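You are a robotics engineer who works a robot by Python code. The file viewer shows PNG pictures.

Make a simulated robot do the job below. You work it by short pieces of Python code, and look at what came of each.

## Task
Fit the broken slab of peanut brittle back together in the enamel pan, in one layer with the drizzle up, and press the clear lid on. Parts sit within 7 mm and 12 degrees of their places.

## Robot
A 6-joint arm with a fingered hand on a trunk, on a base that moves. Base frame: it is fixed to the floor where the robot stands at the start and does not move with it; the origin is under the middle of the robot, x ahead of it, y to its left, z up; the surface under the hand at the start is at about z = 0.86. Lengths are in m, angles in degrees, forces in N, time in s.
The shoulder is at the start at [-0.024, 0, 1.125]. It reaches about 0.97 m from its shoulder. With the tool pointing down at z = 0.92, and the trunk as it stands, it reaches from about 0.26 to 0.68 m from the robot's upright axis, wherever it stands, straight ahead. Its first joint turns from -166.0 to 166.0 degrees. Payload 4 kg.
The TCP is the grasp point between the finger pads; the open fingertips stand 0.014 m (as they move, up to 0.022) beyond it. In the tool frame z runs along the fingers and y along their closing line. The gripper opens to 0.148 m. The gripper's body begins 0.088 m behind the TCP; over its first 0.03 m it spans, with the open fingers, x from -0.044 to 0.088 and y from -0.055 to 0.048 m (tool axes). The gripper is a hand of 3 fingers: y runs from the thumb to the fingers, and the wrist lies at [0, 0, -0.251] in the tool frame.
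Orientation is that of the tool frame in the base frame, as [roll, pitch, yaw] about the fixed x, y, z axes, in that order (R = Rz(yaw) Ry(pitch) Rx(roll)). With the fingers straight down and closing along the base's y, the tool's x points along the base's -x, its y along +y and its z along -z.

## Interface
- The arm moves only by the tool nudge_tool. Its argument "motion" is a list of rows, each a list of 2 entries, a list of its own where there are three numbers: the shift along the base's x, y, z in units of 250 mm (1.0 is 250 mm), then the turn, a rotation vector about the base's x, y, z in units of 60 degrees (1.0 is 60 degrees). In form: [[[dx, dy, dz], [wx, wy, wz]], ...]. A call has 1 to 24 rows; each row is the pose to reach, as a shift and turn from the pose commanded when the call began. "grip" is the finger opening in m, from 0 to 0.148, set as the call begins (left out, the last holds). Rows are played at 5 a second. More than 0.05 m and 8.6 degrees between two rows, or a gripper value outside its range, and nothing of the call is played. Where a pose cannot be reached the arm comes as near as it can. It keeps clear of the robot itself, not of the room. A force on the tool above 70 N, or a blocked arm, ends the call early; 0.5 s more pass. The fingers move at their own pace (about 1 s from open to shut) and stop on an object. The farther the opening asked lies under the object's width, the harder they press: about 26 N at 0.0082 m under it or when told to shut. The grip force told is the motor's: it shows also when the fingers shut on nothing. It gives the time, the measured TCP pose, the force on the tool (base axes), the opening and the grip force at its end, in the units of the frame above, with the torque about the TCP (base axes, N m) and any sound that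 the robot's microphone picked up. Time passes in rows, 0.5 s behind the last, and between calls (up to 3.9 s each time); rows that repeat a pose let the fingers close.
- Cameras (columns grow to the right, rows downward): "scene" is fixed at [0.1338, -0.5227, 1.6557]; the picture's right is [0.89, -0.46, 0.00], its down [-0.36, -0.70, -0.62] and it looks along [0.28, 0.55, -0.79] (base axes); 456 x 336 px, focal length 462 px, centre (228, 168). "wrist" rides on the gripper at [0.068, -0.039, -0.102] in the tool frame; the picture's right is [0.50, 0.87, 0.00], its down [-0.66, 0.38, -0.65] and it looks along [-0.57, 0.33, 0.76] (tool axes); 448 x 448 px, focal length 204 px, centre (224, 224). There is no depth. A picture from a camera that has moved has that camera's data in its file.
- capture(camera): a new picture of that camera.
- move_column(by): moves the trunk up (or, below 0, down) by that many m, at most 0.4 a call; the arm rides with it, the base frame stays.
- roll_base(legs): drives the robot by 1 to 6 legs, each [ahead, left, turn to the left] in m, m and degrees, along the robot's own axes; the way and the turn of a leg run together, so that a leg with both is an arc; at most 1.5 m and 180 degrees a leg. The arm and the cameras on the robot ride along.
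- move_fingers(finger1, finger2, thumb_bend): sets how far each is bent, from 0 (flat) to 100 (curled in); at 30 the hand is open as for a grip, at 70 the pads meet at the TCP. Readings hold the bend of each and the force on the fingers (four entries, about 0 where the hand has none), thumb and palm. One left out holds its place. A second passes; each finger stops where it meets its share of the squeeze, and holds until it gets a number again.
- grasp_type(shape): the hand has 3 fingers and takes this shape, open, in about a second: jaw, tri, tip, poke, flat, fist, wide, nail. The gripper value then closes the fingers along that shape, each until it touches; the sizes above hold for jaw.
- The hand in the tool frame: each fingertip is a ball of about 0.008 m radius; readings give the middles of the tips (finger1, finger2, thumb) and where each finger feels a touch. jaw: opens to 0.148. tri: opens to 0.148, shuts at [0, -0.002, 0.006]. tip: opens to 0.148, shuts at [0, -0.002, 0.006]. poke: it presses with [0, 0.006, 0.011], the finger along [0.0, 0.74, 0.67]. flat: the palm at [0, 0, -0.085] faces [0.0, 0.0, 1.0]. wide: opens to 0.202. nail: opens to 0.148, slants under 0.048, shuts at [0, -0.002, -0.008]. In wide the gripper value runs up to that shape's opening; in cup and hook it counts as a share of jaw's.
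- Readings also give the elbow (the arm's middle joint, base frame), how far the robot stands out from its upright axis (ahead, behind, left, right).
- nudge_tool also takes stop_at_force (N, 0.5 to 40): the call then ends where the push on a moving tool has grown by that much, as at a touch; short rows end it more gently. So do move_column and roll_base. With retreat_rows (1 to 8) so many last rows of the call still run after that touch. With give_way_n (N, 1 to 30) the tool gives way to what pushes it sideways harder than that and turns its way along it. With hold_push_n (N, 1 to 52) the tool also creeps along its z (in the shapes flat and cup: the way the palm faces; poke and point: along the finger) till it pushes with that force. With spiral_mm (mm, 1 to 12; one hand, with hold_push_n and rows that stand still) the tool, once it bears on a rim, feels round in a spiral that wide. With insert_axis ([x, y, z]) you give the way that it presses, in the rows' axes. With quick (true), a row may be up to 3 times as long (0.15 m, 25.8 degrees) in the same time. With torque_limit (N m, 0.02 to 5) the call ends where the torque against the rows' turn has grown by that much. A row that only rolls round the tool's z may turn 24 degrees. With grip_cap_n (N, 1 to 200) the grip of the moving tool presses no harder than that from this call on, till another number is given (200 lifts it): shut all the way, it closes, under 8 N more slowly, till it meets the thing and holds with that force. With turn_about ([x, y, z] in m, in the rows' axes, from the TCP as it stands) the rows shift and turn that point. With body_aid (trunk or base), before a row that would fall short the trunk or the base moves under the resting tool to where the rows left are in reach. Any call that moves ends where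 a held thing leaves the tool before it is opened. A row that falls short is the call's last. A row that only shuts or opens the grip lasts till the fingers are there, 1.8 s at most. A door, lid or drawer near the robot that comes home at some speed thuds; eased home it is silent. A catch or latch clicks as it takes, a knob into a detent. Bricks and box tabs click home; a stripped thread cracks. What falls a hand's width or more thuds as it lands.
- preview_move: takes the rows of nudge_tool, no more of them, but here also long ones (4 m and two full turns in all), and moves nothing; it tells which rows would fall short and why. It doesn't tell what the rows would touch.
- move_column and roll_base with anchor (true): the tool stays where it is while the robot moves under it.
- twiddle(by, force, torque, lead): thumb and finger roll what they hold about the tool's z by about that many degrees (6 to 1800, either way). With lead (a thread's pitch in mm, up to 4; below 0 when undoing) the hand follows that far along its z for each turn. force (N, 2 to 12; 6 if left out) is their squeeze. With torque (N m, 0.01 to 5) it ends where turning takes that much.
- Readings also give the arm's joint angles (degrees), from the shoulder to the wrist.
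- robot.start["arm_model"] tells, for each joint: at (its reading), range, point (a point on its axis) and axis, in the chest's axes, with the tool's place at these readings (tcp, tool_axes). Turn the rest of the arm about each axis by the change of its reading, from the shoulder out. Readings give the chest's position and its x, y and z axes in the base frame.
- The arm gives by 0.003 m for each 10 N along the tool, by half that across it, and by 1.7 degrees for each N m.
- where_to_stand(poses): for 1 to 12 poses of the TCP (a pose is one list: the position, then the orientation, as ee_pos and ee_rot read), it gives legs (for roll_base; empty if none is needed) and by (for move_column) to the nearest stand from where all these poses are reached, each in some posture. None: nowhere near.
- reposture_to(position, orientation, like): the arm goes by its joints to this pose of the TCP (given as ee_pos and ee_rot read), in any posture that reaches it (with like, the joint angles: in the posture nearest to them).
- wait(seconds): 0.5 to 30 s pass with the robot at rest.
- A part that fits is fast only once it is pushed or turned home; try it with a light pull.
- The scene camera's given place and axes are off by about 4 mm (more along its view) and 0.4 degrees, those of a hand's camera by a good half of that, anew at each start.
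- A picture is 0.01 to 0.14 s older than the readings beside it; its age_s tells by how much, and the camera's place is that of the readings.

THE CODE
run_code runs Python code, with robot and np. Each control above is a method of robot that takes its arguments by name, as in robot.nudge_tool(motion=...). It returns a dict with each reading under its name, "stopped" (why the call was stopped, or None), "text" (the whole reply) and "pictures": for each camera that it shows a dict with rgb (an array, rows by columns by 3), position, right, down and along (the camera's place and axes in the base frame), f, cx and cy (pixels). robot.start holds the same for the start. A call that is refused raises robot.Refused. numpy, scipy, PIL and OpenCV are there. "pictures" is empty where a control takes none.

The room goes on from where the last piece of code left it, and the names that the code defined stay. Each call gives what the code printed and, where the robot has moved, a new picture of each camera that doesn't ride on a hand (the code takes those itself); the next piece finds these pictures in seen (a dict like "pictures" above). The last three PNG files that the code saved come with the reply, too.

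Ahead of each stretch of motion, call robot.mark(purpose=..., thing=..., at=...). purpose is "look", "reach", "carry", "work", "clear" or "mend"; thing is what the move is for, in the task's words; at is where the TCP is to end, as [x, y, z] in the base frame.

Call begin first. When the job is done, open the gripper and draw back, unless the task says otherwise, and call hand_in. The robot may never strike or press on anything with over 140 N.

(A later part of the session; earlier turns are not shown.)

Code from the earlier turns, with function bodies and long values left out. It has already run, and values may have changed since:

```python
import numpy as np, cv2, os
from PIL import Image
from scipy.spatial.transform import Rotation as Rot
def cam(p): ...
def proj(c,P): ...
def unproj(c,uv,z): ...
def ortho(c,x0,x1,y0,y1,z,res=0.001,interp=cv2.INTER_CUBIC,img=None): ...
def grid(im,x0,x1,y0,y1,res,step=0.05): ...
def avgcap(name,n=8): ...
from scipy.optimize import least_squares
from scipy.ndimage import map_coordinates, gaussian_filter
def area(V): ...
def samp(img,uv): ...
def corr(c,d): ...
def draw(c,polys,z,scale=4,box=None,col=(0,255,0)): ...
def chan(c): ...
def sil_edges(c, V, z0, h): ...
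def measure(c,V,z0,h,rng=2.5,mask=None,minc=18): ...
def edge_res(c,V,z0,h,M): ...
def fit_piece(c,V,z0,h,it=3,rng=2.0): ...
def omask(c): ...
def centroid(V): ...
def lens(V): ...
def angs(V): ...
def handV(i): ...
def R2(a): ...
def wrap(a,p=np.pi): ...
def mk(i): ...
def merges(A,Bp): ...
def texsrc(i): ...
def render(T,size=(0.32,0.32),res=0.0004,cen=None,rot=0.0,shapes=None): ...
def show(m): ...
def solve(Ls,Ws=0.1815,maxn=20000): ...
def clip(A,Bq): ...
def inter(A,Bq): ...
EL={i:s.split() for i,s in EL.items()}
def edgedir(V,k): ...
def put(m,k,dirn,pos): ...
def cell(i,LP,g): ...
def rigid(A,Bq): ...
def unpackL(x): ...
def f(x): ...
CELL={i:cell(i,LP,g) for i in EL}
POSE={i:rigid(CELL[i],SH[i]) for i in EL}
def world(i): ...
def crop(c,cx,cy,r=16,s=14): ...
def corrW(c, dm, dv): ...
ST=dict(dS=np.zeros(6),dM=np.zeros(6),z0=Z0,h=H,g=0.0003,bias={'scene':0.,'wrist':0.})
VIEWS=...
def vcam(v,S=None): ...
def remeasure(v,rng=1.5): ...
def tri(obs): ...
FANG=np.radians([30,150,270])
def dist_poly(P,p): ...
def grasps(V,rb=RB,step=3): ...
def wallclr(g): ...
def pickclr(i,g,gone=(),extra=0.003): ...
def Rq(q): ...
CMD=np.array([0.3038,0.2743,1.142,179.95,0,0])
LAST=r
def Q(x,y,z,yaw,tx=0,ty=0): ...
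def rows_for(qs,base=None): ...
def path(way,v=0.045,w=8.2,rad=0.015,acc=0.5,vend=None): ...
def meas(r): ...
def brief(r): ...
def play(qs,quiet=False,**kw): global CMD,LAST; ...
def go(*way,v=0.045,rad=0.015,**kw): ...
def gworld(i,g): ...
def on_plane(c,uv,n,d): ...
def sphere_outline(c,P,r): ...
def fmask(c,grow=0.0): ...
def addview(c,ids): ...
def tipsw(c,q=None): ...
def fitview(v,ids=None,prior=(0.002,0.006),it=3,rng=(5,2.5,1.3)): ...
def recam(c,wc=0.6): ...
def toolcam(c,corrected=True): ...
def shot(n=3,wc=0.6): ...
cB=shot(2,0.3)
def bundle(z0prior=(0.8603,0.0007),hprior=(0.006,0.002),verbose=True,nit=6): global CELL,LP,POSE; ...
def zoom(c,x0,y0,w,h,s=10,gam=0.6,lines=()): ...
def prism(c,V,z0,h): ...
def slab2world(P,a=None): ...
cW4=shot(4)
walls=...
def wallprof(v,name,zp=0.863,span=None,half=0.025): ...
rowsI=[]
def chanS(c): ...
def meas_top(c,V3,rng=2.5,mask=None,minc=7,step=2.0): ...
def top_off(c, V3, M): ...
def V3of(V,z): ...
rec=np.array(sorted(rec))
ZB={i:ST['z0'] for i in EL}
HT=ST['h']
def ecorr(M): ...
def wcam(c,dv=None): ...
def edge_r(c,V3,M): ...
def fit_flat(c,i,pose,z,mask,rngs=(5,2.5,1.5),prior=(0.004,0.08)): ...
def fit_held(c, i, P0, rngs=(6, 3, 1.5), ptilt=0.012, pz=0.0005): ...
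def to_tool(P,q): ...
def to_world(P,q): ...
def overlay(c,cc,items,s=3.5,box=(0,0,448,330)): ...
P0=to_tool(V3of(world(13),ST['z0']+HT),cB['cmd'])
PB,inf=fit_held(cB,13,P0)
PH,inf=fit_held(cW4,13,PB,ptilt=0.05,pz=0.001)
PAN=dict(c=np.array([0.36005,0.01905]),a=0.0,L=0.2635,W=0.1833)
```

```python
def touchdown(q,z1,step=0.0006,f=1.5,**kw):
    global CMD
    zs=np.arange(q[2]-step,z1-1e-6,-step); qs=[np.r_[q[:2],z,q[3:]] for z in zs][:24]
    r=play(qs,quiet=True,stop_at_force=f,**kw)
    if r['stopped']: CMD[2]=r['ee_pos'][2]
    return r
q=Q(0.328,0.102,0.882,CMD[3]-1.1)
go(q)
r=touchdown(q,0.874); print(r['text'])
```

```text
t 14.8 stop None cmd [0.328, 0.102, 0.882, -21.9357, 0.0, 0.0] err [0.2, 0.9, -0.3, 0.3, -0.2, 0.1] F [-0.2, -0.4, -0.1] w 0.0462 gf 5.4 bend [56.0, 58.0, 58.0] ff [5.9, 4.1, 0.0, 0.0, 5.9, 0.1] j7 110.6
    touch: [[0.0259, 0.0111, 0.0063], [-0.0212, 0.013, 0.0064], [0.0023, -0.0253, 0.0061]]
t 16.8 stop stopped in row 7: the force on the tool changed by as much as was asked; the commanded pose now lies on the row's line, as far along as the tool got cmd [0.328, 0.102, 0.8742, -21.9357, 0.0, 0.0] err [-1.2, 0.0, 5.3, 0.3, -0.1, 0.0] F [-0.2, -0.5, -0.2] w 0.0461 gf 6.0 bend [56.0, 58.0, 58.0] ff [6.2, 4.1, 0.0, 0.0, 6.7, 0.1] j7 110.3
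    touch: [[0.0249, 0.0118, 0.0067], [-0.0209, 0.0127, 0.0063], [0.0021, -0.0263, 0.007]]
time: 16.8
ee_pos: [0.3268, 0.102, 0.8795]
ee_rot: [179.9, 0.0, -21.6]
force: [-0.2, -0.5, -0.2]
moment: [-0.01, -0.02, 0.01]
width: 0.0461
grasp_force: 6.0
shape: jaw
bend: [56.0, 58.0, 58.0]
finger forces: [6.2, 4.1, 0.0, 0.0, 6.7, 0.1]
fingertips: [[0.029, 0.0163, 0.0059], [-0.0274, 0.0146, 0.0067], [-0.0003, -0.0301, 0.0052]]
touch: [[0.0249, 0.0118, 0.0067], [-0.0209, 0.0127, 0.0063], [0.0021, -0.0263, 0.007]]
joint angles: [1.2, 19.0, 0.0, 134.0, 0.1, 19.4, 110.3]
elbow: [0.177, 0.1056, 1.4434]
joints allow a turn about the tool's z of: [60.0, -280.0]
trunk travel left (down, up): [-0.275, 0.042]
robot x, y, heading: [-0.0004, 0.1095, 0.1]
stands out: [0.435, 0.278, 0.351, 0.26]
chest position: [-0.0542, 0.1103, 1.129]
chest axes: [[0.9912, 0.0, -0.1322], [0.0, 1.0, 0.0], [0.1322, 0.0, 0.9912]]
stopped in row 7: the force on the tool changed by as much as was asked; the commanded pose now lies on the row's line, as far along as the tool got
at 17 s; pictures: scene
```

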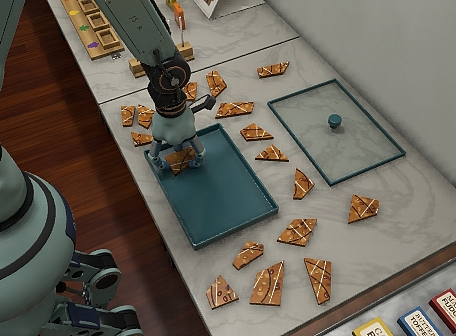

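```python
CMD[2]=0.879
cc=shot(2,0.3); Pw=to_world(PH,CMD); ZF=0.8635
th,t=rigid(CELL[13],Pw[:,:2]); POSE[13]=(th,t); ZB[13]=ZF
pc=R2(th)@np.array([0.026,0.034])+t
robot.mark(purpose='work',thing='brittle piece 13',at=[0.3024,0.1248,0.886])
q=CMD.copy()
r=play([q,q+[0,0,0.001,0,0,0],q+[0,0,0.006,0,0,0],q+[0,0,0.012,0,0,0]],grip=0.054); print(r['fingertips'])
q=Q(pc[0],pc[1],0.891,CMD[3])
r=play([(CMD+q)/2,q,q],grip=0.013); print(r['fingertips'])
c5=shot(2)
p,inf=fit_flat(wcam(c5),13,POSE[13],ZF+HT,fmask(c5,-0.0008)); print(np.degrees(p[0]-POSE[13][0]),(R2(p[0])@centroid(CELL[13])+p[1]-centroid(world(13)))*1e3,inf['sd'],inf['med']); POSE[13]=p
Image.fromarray(overlay(c5,wcam(c5),[(V3of(world(13),ZF+HT),(0,255,0),inf['M'])])).save('a.png')
```

```text
t 18.4 stop None cmd [0.328, 0.102, 0.891, -21.9357, 0.0, 0.0] err [0.2, -1.1, 0.0, 0.3, -0.1, 0.0] F [1.5, 0.6, -0.4] w 0.0536 gf 0.0 bend [55.0, 56.0, 56.0] ff [0.0, 0.0, 0.0, 0.0, 0.0, 0.1] j7 110.3
[[0.0301, 0.0171, 0.0057], [-0.0301, 0.0169, 0.0057], [0.0001, -0.0352, 0.0059]]
t 19.5 stop None cmd [0.3371, 0.0983, 0.891, -21.9357, 0.0, 0.0] err [0.0, 0.4, 0.8, 0.3, -0.2, 0.1] F [-0.4, 0.9, 0.5] w 0.0161 gf 0.1 bend [68.0, 68.0, 66.0] ff [0.0, 0.0, 0.0, 0.0, 0.0, 0.1] j7 109.6
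[[0.0113, 0.0055, 0.0043], [-0.0113, 0.0052, 0.0038], [-0.0005, -0.0131, 0.0058]]
0.19355803604446134 [0.04807173 0.25115632] [0.29 0.1  0.22] 0.81
at 19 s; pictures: scene, a.png
```

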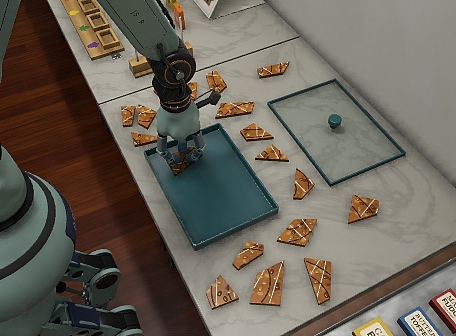

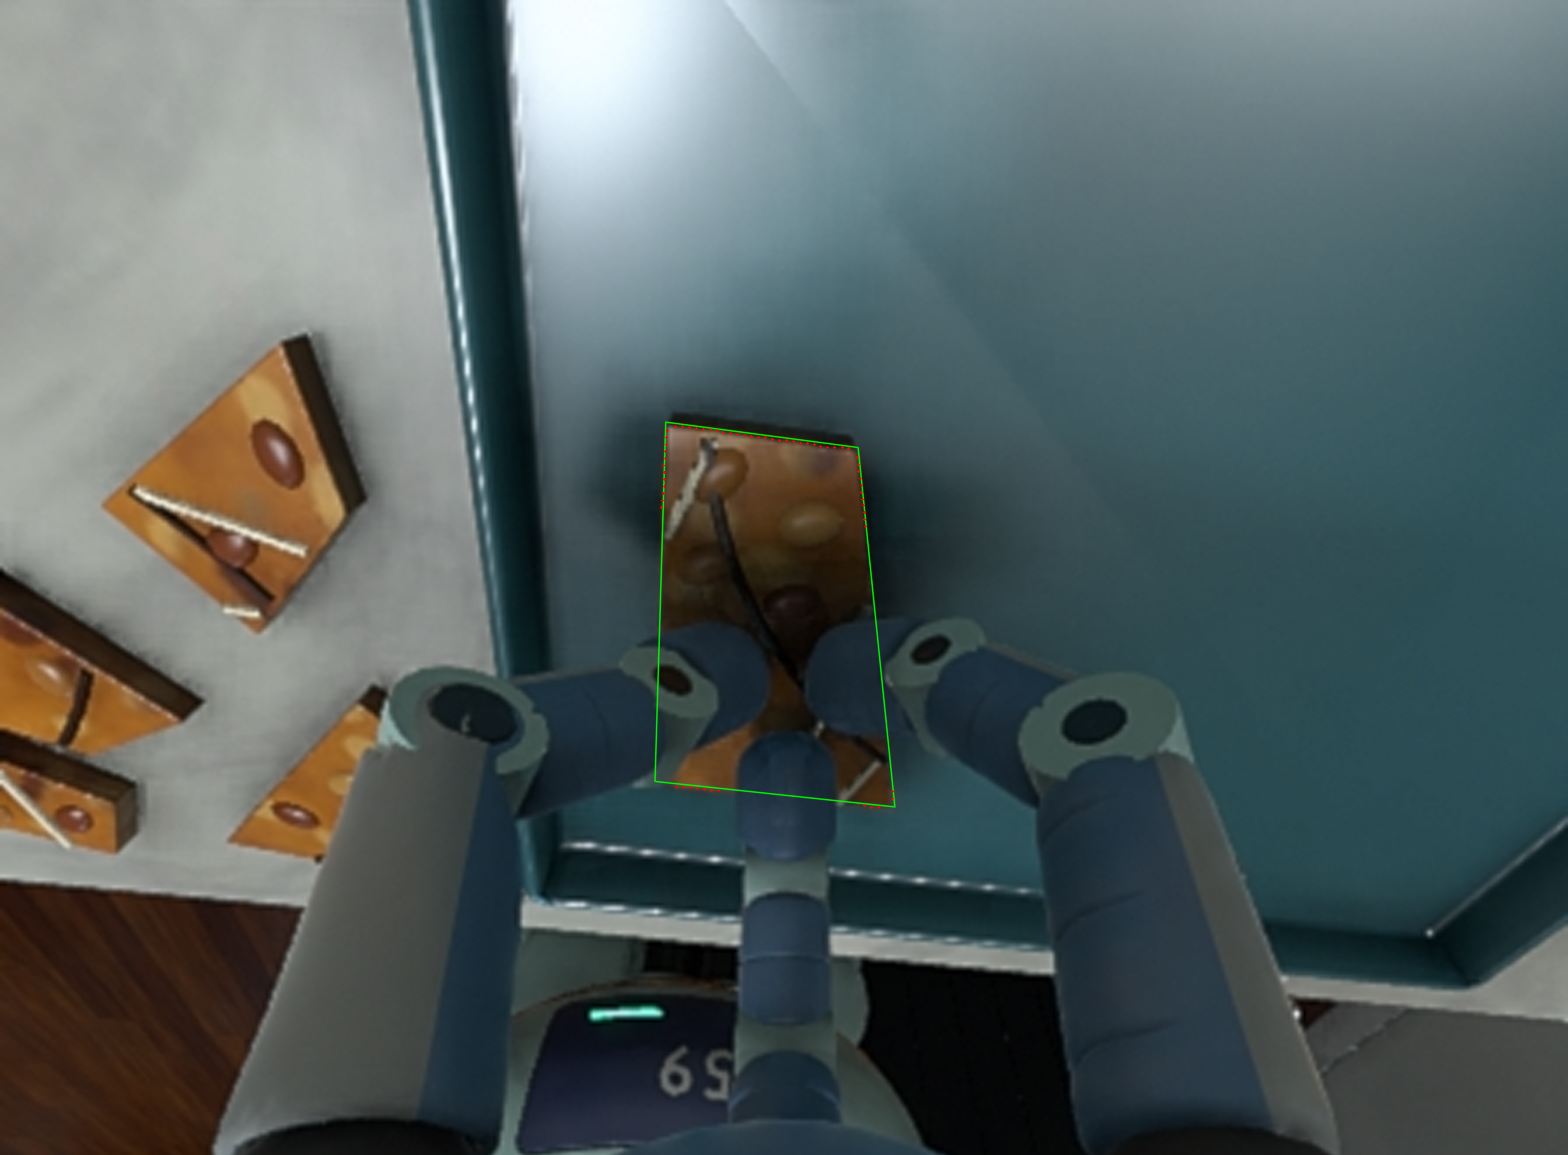

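```python
Wd=world(13); print(Wd.round(4))
d=np.array([0.2684+0.002-Wd[:,0].min(),0.1508-0.002-Wd[:,1].max()]); print(d)
q=CMD.copy(); q[2]=0.887
qs=[CMD+[0,0,-0.003,0,0,0],q,q,q]+[q+np.r_[d*s,0,0,0,0] for s in (0.08,0.25,0.5,0.75,0.92,1.0)]
r=play(qs,hold_push_n=2.5); print(r['text'])
```

```text
[[0.3822 0.0926]
 [0.3815 0.1244]
 [0.3033 0.1241]
 [0.3036 0.0665]]
[-0.03293863  0.02438869]
t 21.8 stop None cmd [0.3042, 0.1227, 0.887, -21.9357, 0.0, 0.0] err [0.1, -1.3, 0.9, 0.3, -0.2, -0.0] F [0.6, -1.0, 3.7] w 0.0138 gf 0.0 bend [67.0, 67.0, 66.0] ff [3.7, 0.1, 0.0, 0.0, 0.0, 0.0] j7 115.7
    touch: [[0.0109, 0.0068, 0.0151], -, -]
time: 21.8
ee_pos: [0.3043, 0.1214, 0.8879]
ee_rot: [179.8, -0.1, -21.6]
force: [0.6, -1.0, 3.7]
moment: [-0.07, -0.06, 0.02]
width: 0.0138
grasp_force: 0.0
shape: jaw
bend: [67.0, 67.0, 66.0]
finger forces: [3.7, 0.1, 0.0, 0.0, 0.0, 0.0]
fingertips: [[0.0133, 0.0062, 0.0061], [-0.0124, 0.0067, 0.0061], [-0.0004, -0.0144, 0.0059]]
touch: [[0.0109, 0.0068, 0.0151], -, -]
joint angles: [-2.5, 15.6, 0.0, 138.2, -1.8, 18.6, 115.7]
elbow: [0.1611, 0.1173, 1.4552]
joints allow a turn about the tool's z of: [60.0, -290.0]
trunk travel left (down, up): [-0.275, 0.042]
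robot x, y, heading: [-0.0004, 0.1095, 0.1]
stands out: [0.411, 0.278, 0.351, 0.26]
chest position: [-0.0542, 0.1103, 1.129]
chest axes: [[0.9912, 0.0, -0.1321], [0.0, 1.0, 0.0], [0.1321, 0.0, 0.9912]]
at 22 s; pictures: scene
```

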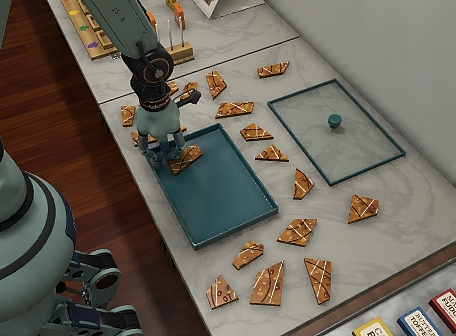

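```python
CMD[2]=LAST['ee_pos'][2]
c6=shot(2,0.0)
p0_=(POSE[13][0],POSE[13][1]+d)
p,inf=fit_flat(wcam(c6),13,p0_,ZF+HT,fmask(c6,-0.0008),rngs=(8,4,2,1.5)); print(np.degrees(p[0]-p0_[0]),(R2(p[0])@centroid(CELL[13])+p[1]-centroid(world(13))-d)*1e3,inf['sd'],inf['med'])
def panlines(z=None):
    out=[]
    for (l,w,zz) in ((PAN['L'],PAN['W'],ZF+HT),(PAN['L']+0.003,PAN['W']+0.003,0.8787)):
        P=np.array([[-w/2,-l/2],[w/2,-l/2],[w/2,l/2],[-w/2,l/2]])@R2(PAN['a']).T+PAN['c']
        for k in range(4):
            for s in np.arange(0,1,0.1): out.append((V3of(np.array([P[k]+(P[(k+1)%4]-P[k])*s,P[k]+(P[(k+1)%4]-P[k])*(s+0.07)]),zz),(255,0,255),None))
    return out
Image.fromarray(overlay(c6,wcam(c6),[(V3of(CELL[13]@R2(p[0]).T+p[1],ZF+HT),(0,255,0),inf['M'])]+panlines())).save('a.png')
```

```text
0.0 [ 0.00000000e+00 -4.16333634e-14] [9. 9. 9.] 9
at 22 s; pictures: a.png
```

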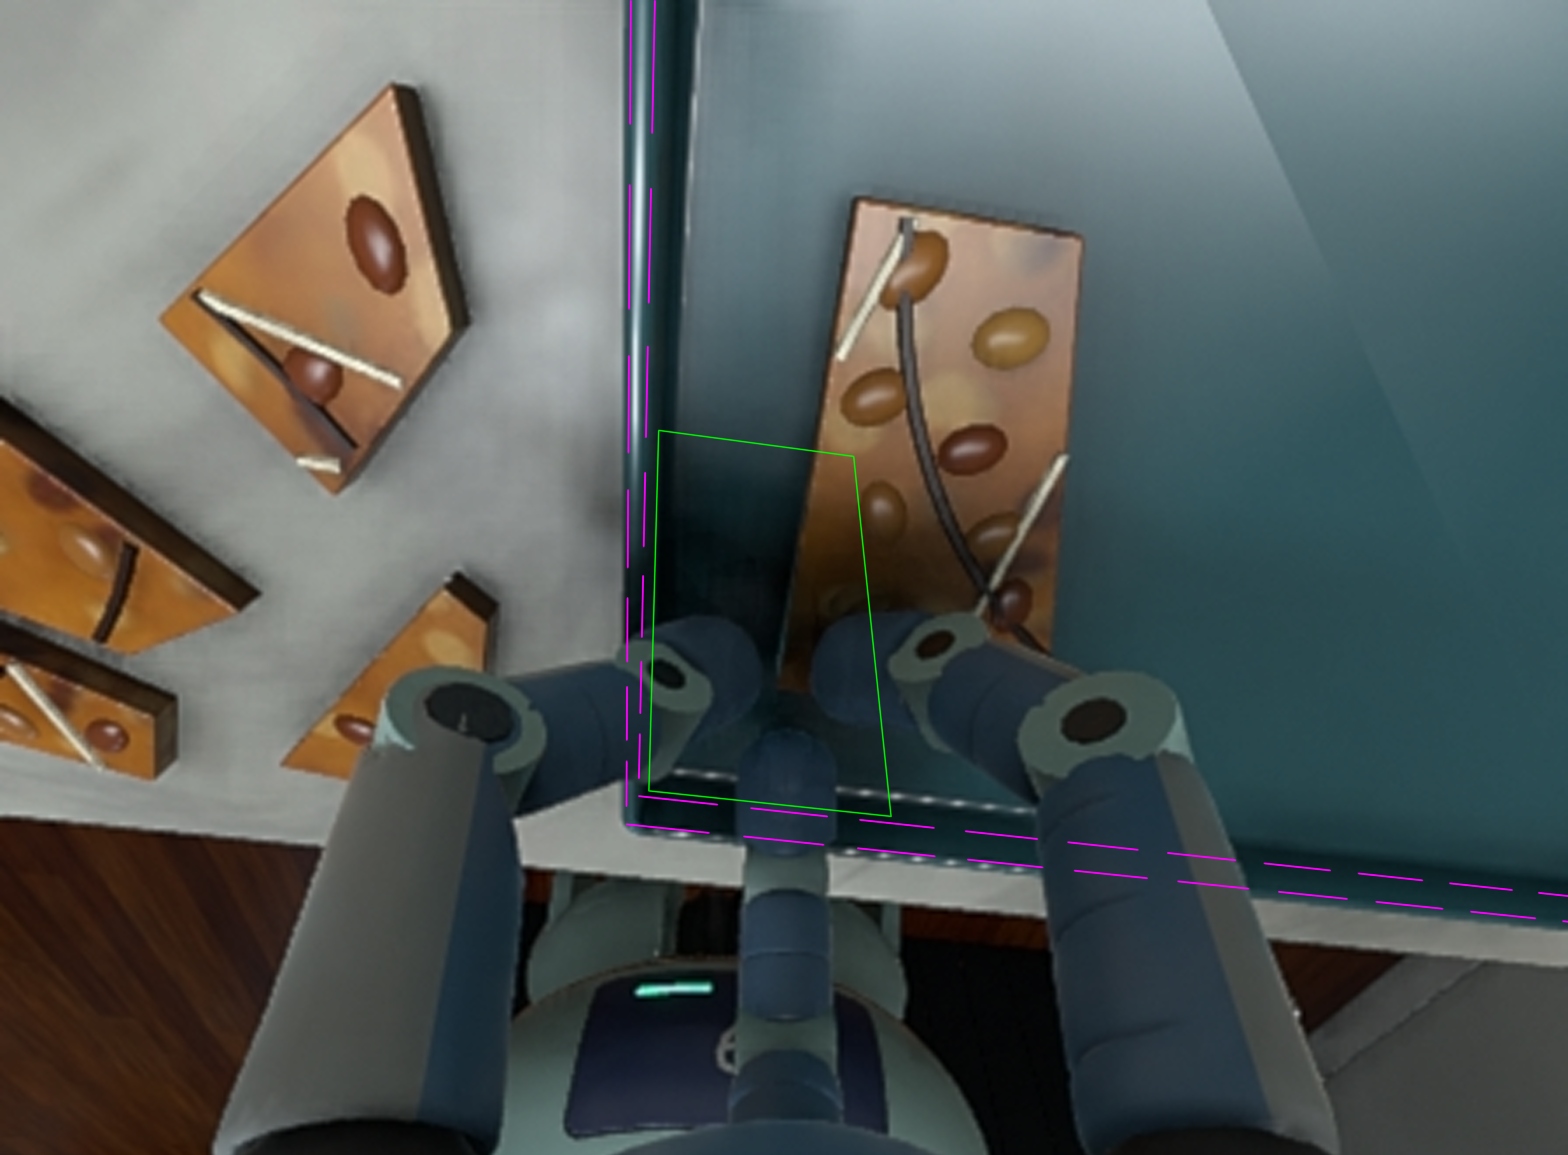

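```python
def grid_init(c,i,pose,z,mask,R=0.012,A=8):
    Sx=gaussian_filter(chanS(c),1.0); best=None; ce=centroid(CELL[i]); cw=R2(pose[0])@ce+pose[1]
    V=CELL[i]-ce; E=np.roll(V,-1,0)-V; N=np.c_[E[:,1],-E[:,0]]/np.linalg.norm(E,axis=1)[:,None]
    pts=[];nr=[]
    for e in range(len(V)):
        for s in np.arange(0.003,np.linalg.norm(E[e])-0.002,0.004): pts.append(V[e]+E[e]/np.linalg.norm(E[e])*s); nr.append(N[e])
    pts=np.array(pts); nr=np.array(nr); g=np.arange(-R,R+1e-6,0.001); D=np.stack(np.meshgrid(g,g),-1).reshape(-1,1,2)
    for da in np.arange(-A,A+.1,2):
        a=pose[0]+np.radians(da); vals=[]
        for o in (-0.0016,0.001):
            P=(pts+nr*o)@R2(a).T+cw+D; uv=proj(c,np.concatenate([P,np.full(P.shape[:2]+(1,),z)],-1)).astype(np.float32)
            vals.append(cv2.remap(Sx,uv[...,0]-.5,uv[...,1]-.5,cv2.INTER_LINEAR,borderMode=cv2.BORDER_REPLICATE))
        ok=1 if mask is None else cv2.remap(mask,uv[...,0]-.5,uv[...,1]-.5,cv2.INTER_NEAREST,borderValue=1)==0
        sc=(np.clip(vals[0]-vals[1],-20,40)*ok).sum(1); j=sc.argmax()
        if best is None or sc[j]>best[0]: best=(sc[j],(a,cw+D[j,0]-R2(a)@ce))
    return best[1]
def dpose(i,p,p0): 
    ce=centroid(CELL[i]); return np.r_[((R2(p[0])@ce+p[1])-(R2(p0[0])@ce+p0[1]))*1e3,np.degrees(wrap(p[0]-p0[0],2*np.pi))].round(2)
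v=dict(c=c6,kind='wrist',ids=[15,16,17,18],dv=np.zeros(6),mask=fmask(c6)); print(fitview(v,prior=(0.001,0.002)),c6['tp'],c6['meas'])
cc={**vcam(v),'S':chanS(c6)}
p=grid_init(cc,13,POSE[13],ZF+HT,fmask(c6)); p,inf=fit_flat(cc,13,p,ZF+HT,fmask(c6,-0.0008)); print(dpose(13,p,POSE[13]),inf['sd'],inf['med'])
for dz in (-0.001,0,0.001,0.002,0.003):
    p2,inf2=fit_flat(cc,13,p,ZF+HT+dz,fmask(c6,-0.0008)); print(dz,inf2['med'],inf2['n'])
Image.fromarray(overlay(c6,cc,[(V3of(CELL[13]@R2(p[0]).T+p[1],ZF+HT),(0,255,0),inf['M'])]+panlines())).save('a.png')
print(to_world(np.array(LAST['fingertips']),CMD).round(4))
```

```text
(array([-0.5 ,  0.77,  0.18, -0.24, -1.5 , -0.66]), np.float64(0.0898271381448801)) [0.30529652 0.12199468 0.88871463] [ 3.04300000e-01  1.21400000e-01  8.87900000e-01 -2.16001745e+01
 -2.22767697e-01 -1.93523230e-02]
[ 0.02 -0.24  0.41] [0.17 0.11 0.09] 0.9
-0.001 1.45 117
0 0.88 117
0.001 0.51 119
0.002 0.43 122
0.003 0.44 116
[[0.3142 0.1119 0.8818]
 [0.2901 0.1211 0.8818]
 [0.3092 0.1362 0.882 ]]
at 22 s; pictures: a.png
```

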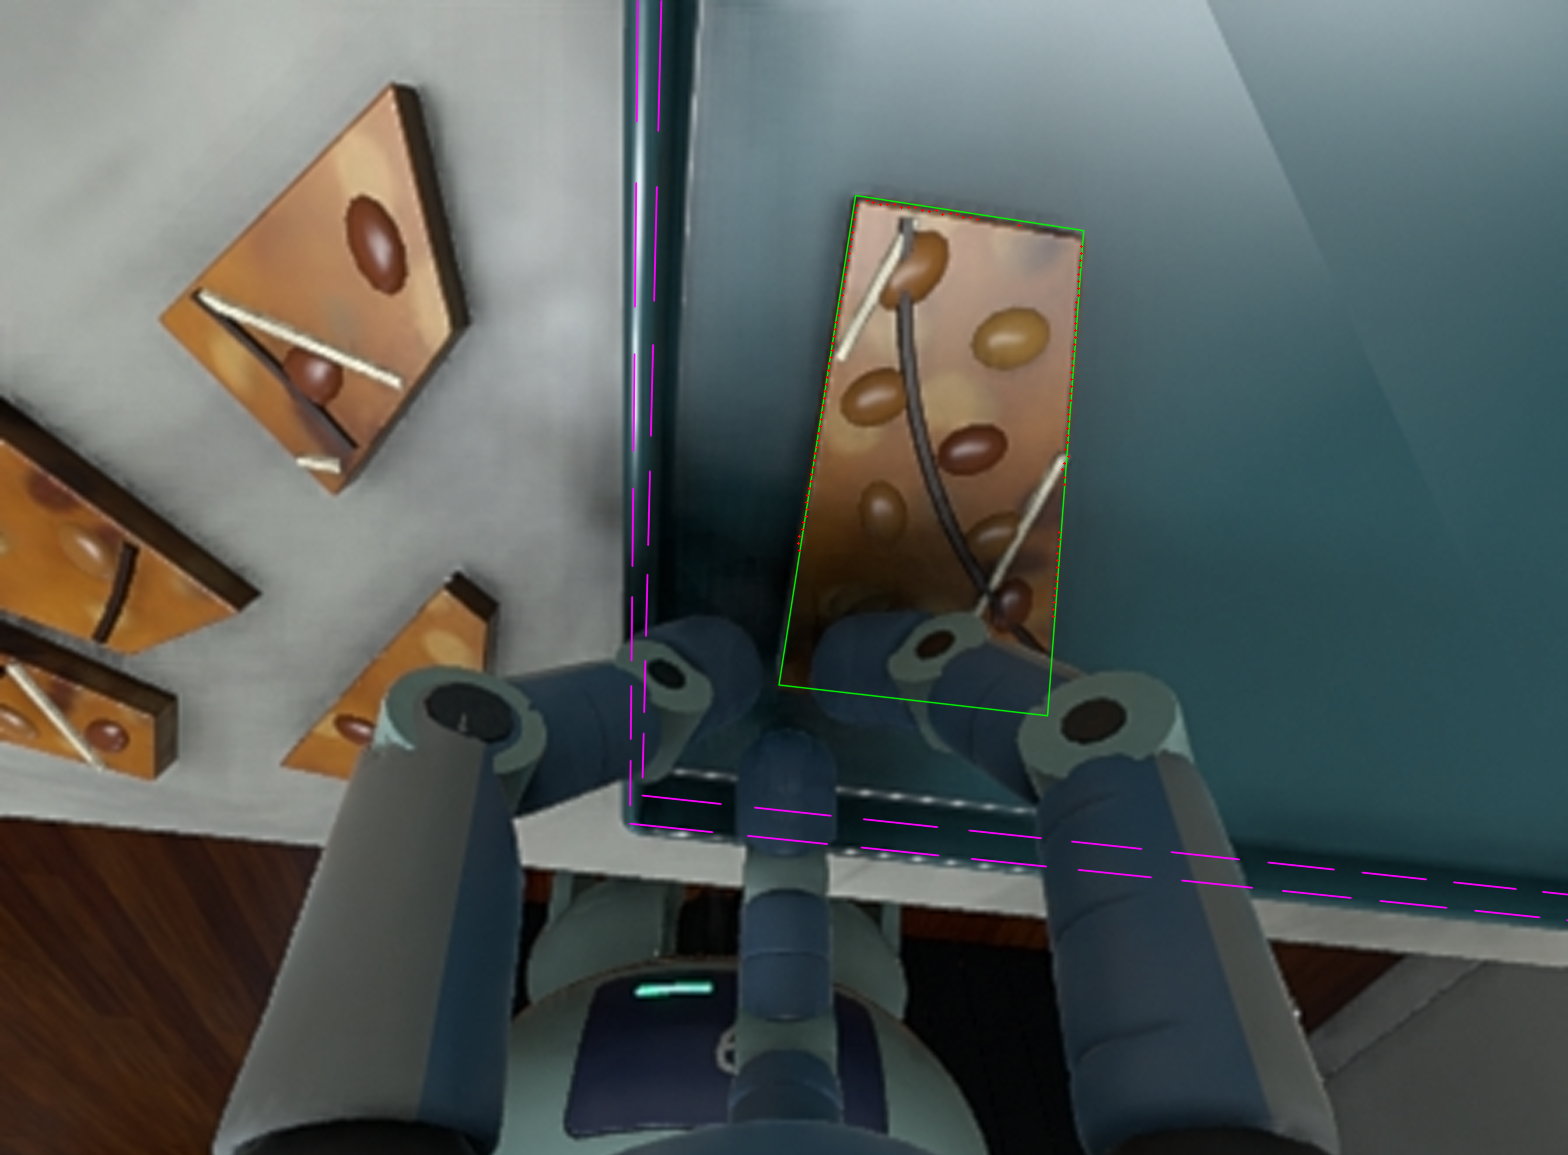

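```python
POSE[13]=fit_flat(cc,13,p,0.8725,fmask(c6,-0.0008))[0]
robot.mark(purpose='mend',thing='brittle piece 13',at=[0.3,0.1235,0.888])
q=CMD.copy(); d=np.array([-0.004,0.001])
r=play([q+np.r_[d*s,0,0,0,0] for s in (0.33,0.67,1.0)])
c7=shot(2,0.0)
v=dict(c=c7,kind='wrist',ids=[15,16,17,18],dv=np.zeros(6),mask=fmask(c7)); print(fitview(v,prior=(0.001,0.002)))
cc={**vcam(v),'S':chanS(c7)}
p=grid_init(cc,13,POSE[13],0.8725,fmask(c7)); p,inf=fit_flat(cc,13,p,0.8725,fmask(c7,-0.0008)); print(dpose(13,p,POSE[13]),inf['sd'],inf['med'])
```

```text
t 22.7 stop None cmd [0.3002, 0.1237, 0.8879, -21.9357, 0.0, 0.0] err [-0.5, 0.6, 1.2, 0.3, -0.2, -0.0] F [0.5, 0.1, 1.6] w 0.0134 gf 0.0 bend [67.0, 67.0, 66.0] ff [1.4, 0.0, 0.1, 0.1, 0.0, 0.1] j7 115.8
    touch: [[0.0103, 0.0055, 0.0148], -, -]
(array([-0.15, -0.29,  0.64, -0.38, -2.45, -0.92]), np.float64(0.0968501931380302))
[-0.19 -0.02  0.13] [0.16 0.08 0.06] 0.41
at 23 s; pictures: scene
```

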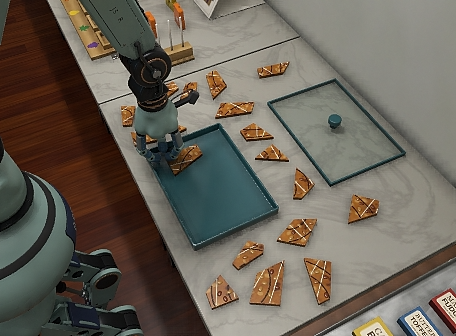

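```python
ZF=0.8642; ZT=0.872; CMD[2]=0.8885
def s2w(i,p): return np.asarray(p)@R2(POSE[i][0]).T+POSE[i][1]
U3=lambda yaw:np.array([[np.cos(a),np.sin(a)] for a in np.radians(yaw)-FANG])
Wd=world(13); com=centroid(Wd); E=np.roll(Wd,-1,0)-Wd; N=np.c_[E[:,1],-E[:,0]]/np.linalg.norm(E,axis=1)[:,None]
rr_=0.0295; U=U3(CMD[3]); A=N[[0,3]]; b=np.array([N[0]@Wd[0]+0.009-rr_*N[0]@U[2],N[3]@Wd[3]+0.009-rr_*N[3]@U[1]]); cv=np.linalg.solve(A,b)
print(cv,[(np.cross(np.r_[N[e],0],np.r_[cv+rr_*U[k]-com,0])[2]*1e3).round(1) for e,k in((0,2),(3,1))])
dfull=np.array([0.2684-Wd[:,0].min(),0.1508-Wd[:,1].max()]); u=dfull/np.linalg.norm(dfull); st=cv-u*0.004
robot.mark(purpose='mend',thing='brittle piece 13',at=[*(cv+dfull),0.8803])
go(CMD+[0,0,0.009,0,0,0],Q(*st,0.897,CMD[3]),rad=0.006,grip=0.043)
c8=shot(2,0.0); v=dict(c=c8,kind='wrist',ids=[15,16,17,18],dv=np.zeros(6),mask=fmask(c8)); print(fitview(v,prior=(0.001,0.002)),(c8['tp']+v['dv'][:3]-CMD[:3])*1e3,LAST['fingertips'])
```

```text
[0.37980109 0.07712803] [np.float64(1.8), np.float64(2.2)]
t 23.9 stop None cmd [0.383, 0.0747, 0.897, -21.9357, 0.0, 0.0] err [0.8, -0.0, -0.7, 0.4, -0.1, 0.1] F [-0.7, -0.5, 0.2] w 0.0439 gf 0.1 bend [58.0, 58.0, 58.0] ff [0.0, 0.0, 0.1, 0.1, 0.0, 0.0] j7 105.6
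(array([-0.9 ,  0.31, -1.27,  3.72,  0.59, -0.25]), np.float64(0.1573402958584863)) [ 0.40388355 -0.11465014 -1.44292554] [[0.0261, 0.0149, 0.0063], [-0.0246, 0.0142, 0.0057], [0.0, -0.0301, 0.0065]]
at 24 s; pictures: scene
```

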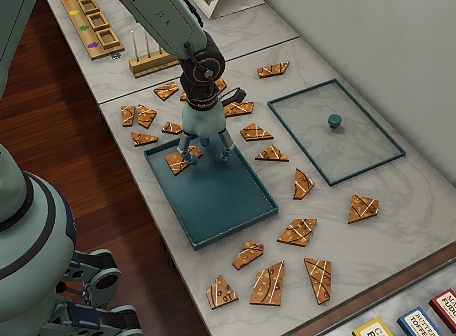

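```python
CMD[2]-=0.001
e1=cv+dfull-u*0.003
qs=path([Q(*st,0.8805,CMD[3])],v=0.02)
qs+=[Q(*(st+(e1-st)*s),0.8805,CMD[3]) for s in (0.07,0.2,0.4,0.6,0.8,0.94,1.0)]
r=play(qs)
def tableview(c,ids,prior=(0.0005,0.0015)):
    v=dict(c=c,kind='wrist',ids=list(ids),dv=np.zeros(6),mask=fmask(c)); res=fitview(v,prior=prior); return {**vcam(v),'S':chanS(c)},res
c9=shot(2); cc,res=tableview(c9,[15,16,17,18]); print(res)
p0_=(POSE[13][0],POSE[13][1]+e1-cv)
p=grid_init(cc,13,p0_,ZT,fmask(c9)); p,inf=fit_flat(cc,13,p,ZT,fmask(c9,-0.0008)); print(dpose(13,p,p0_),inf['sd'],inf['med']); POSE[13]=p; print(world(13).round(4))
Image.fromarray(overlay(c9,cc,[(V3of(world(13),ZT),(0,255,0),inf['M'])]+panlines())).save('a.png')
```

```text
t 26.0 stop None cmd [0.3474, 0.1014, 0.8805, -21.9357, 0.0, 0.0] err [0.3, 0.7, 0.5, 0.3, -0.2, -0.0] F [0.4, 0.3, -0.4] w 0.0439 gf 0.0 bend [58.0, 58.0, 58.0] ff [0.1, 0.1, 0.0, 0.0, 0.2, 0.0] j7 110.5
(array([-0.01,  0.42, -0.24, -0.  , -1.18,  2.21]), np.float64(0.15189333777484512))
[ 0.83 -1.32 -0.51] [0.33 0.27 0.15] 0.51
[[0.3505 0.1155]
 [0.35   0.1473]
 [0.2718 0.1477]
 [0.2716 0.0901]]
at 26 s; pictures: scene, a.png
```

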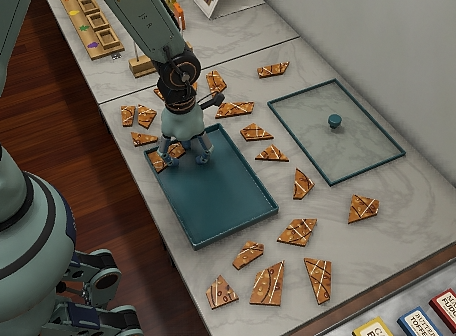

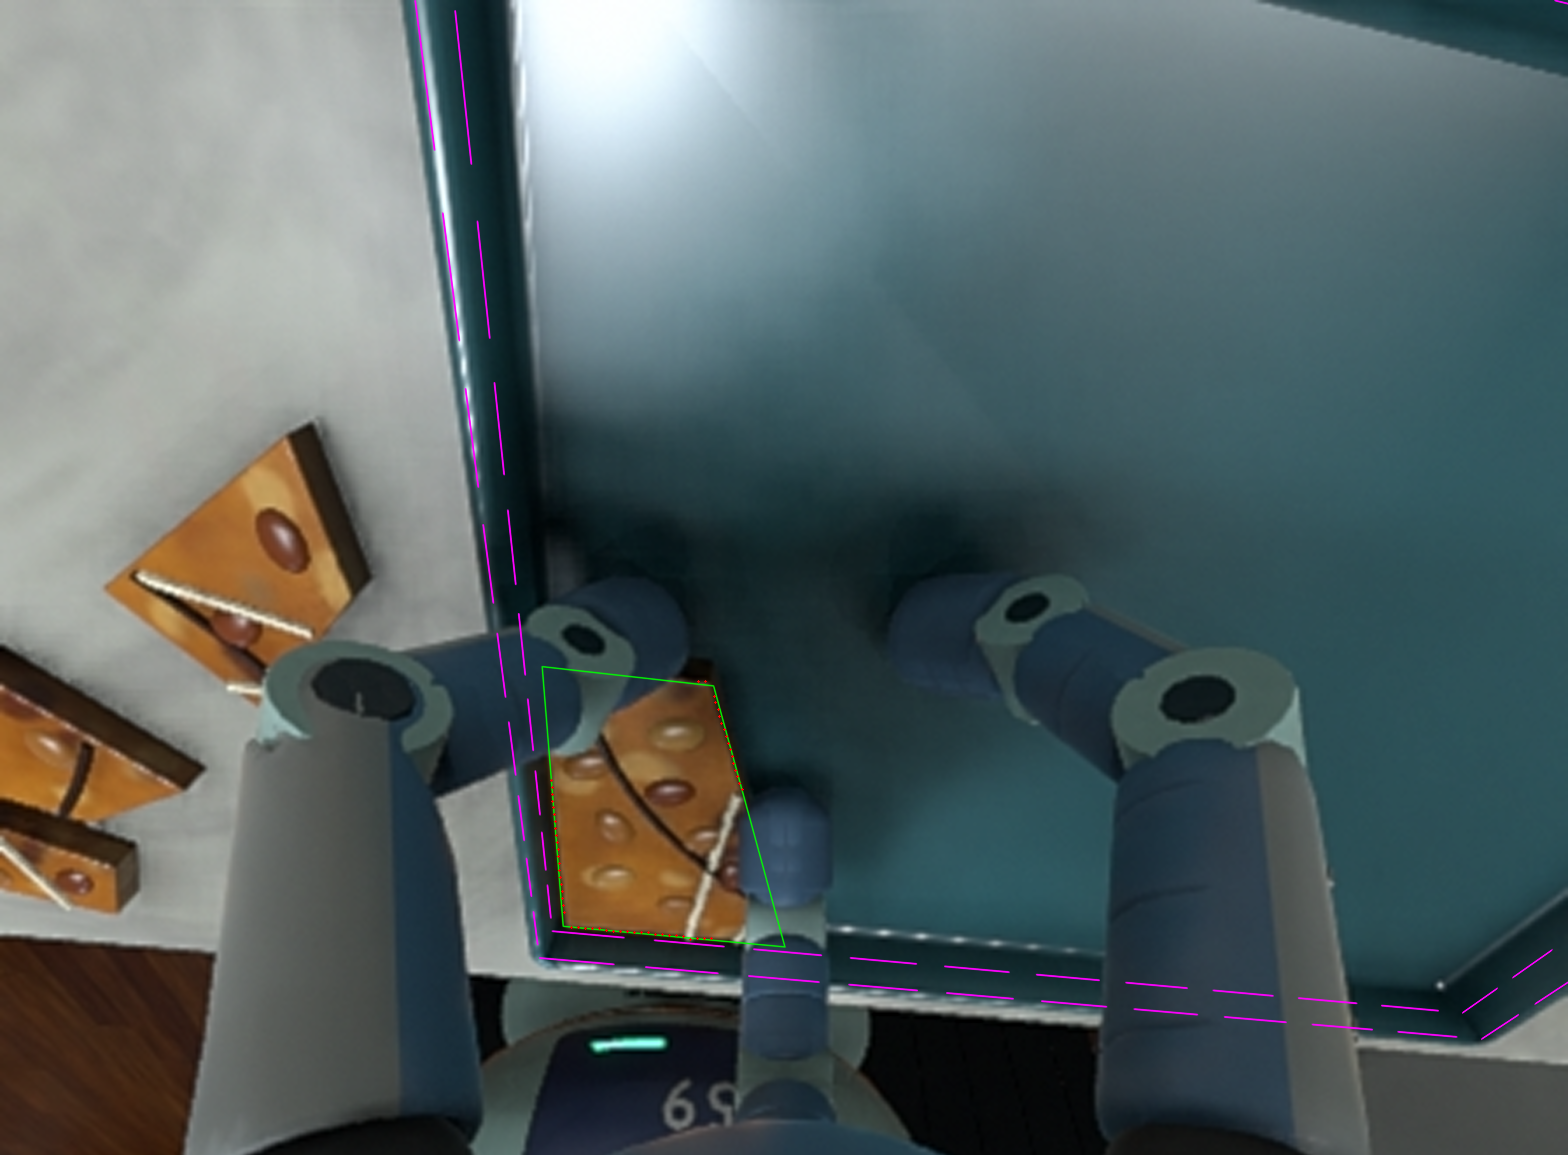

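```python
robot.mark(purpose='work',thing='brittle piece 13',at=[0.344,0.1046,0.8805])
q=CMD.copy(); u=np.array([-0.0033,0.0032]); u/=np.linalg.norm(u)
r=play([q+np.r_[u*s,0,0,0,0] for s in np.arange(0.001,0.0062,0.0005)],stop_at_force=2.0)
if r['stopped']: CMD[:2]=q[:2]+u*((np.array(r['ee_pos'][:2])-q[:2])@u)
c10=shot(2); cc,res=tableview(c10,[15,16,17,18]); print(res,(CMD-q)[:2])
p0_=(POSE[13][0],POSE[13][1]+(CMD-q)[:2])
p,inf=fit_flat(cc,13,p0_,ZT,fmask(c10,-0.0008)); print(dpose(13,p,POSE[13]),inf['sd'],inf['med']); POSE[13]=p; print(world(13).round(4))
Image.fromarray(overlay(c10,cc,[(V3of(world(13),ZT),(0,255,0),inf['M'])]+panlines())).save('a.png')
```

```text
t 28.6 stop None cmd [0.3431, 0.1056, 0.8805, -21.9357, 0.0, 0.0] err [-0.0, 2.1, 0.3, 0.3, -0.2, 0.1] F [0.9, -2.2, -1.0] w 0.0439 gf 0.0 bend [58.0, 59.0, 58.0] ff [0.0, 1.0, 0.0, 0.0, 0.6, 0.1] j7 111.3
    touch: [-, [-0.0293, 0.0101, 0.0065], [-0.006, -0.0276, 0.0071]]
(array([ 0.16, -0.28,  0.36,  0.36, -1.44,  2.72]), np.float64(0.11218992054380456)) [-0.0043074   0.00417688]
[-3.01  2.35 -0.6 ] [0.34 0.26 0.14] 0.47
[[0.3474 0.1174]
 [0.3472 0.1492]
 [0.2691 0.1504]
 [0.2682 0.0928]]
at 29 s; pictures: scene, a.png
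```

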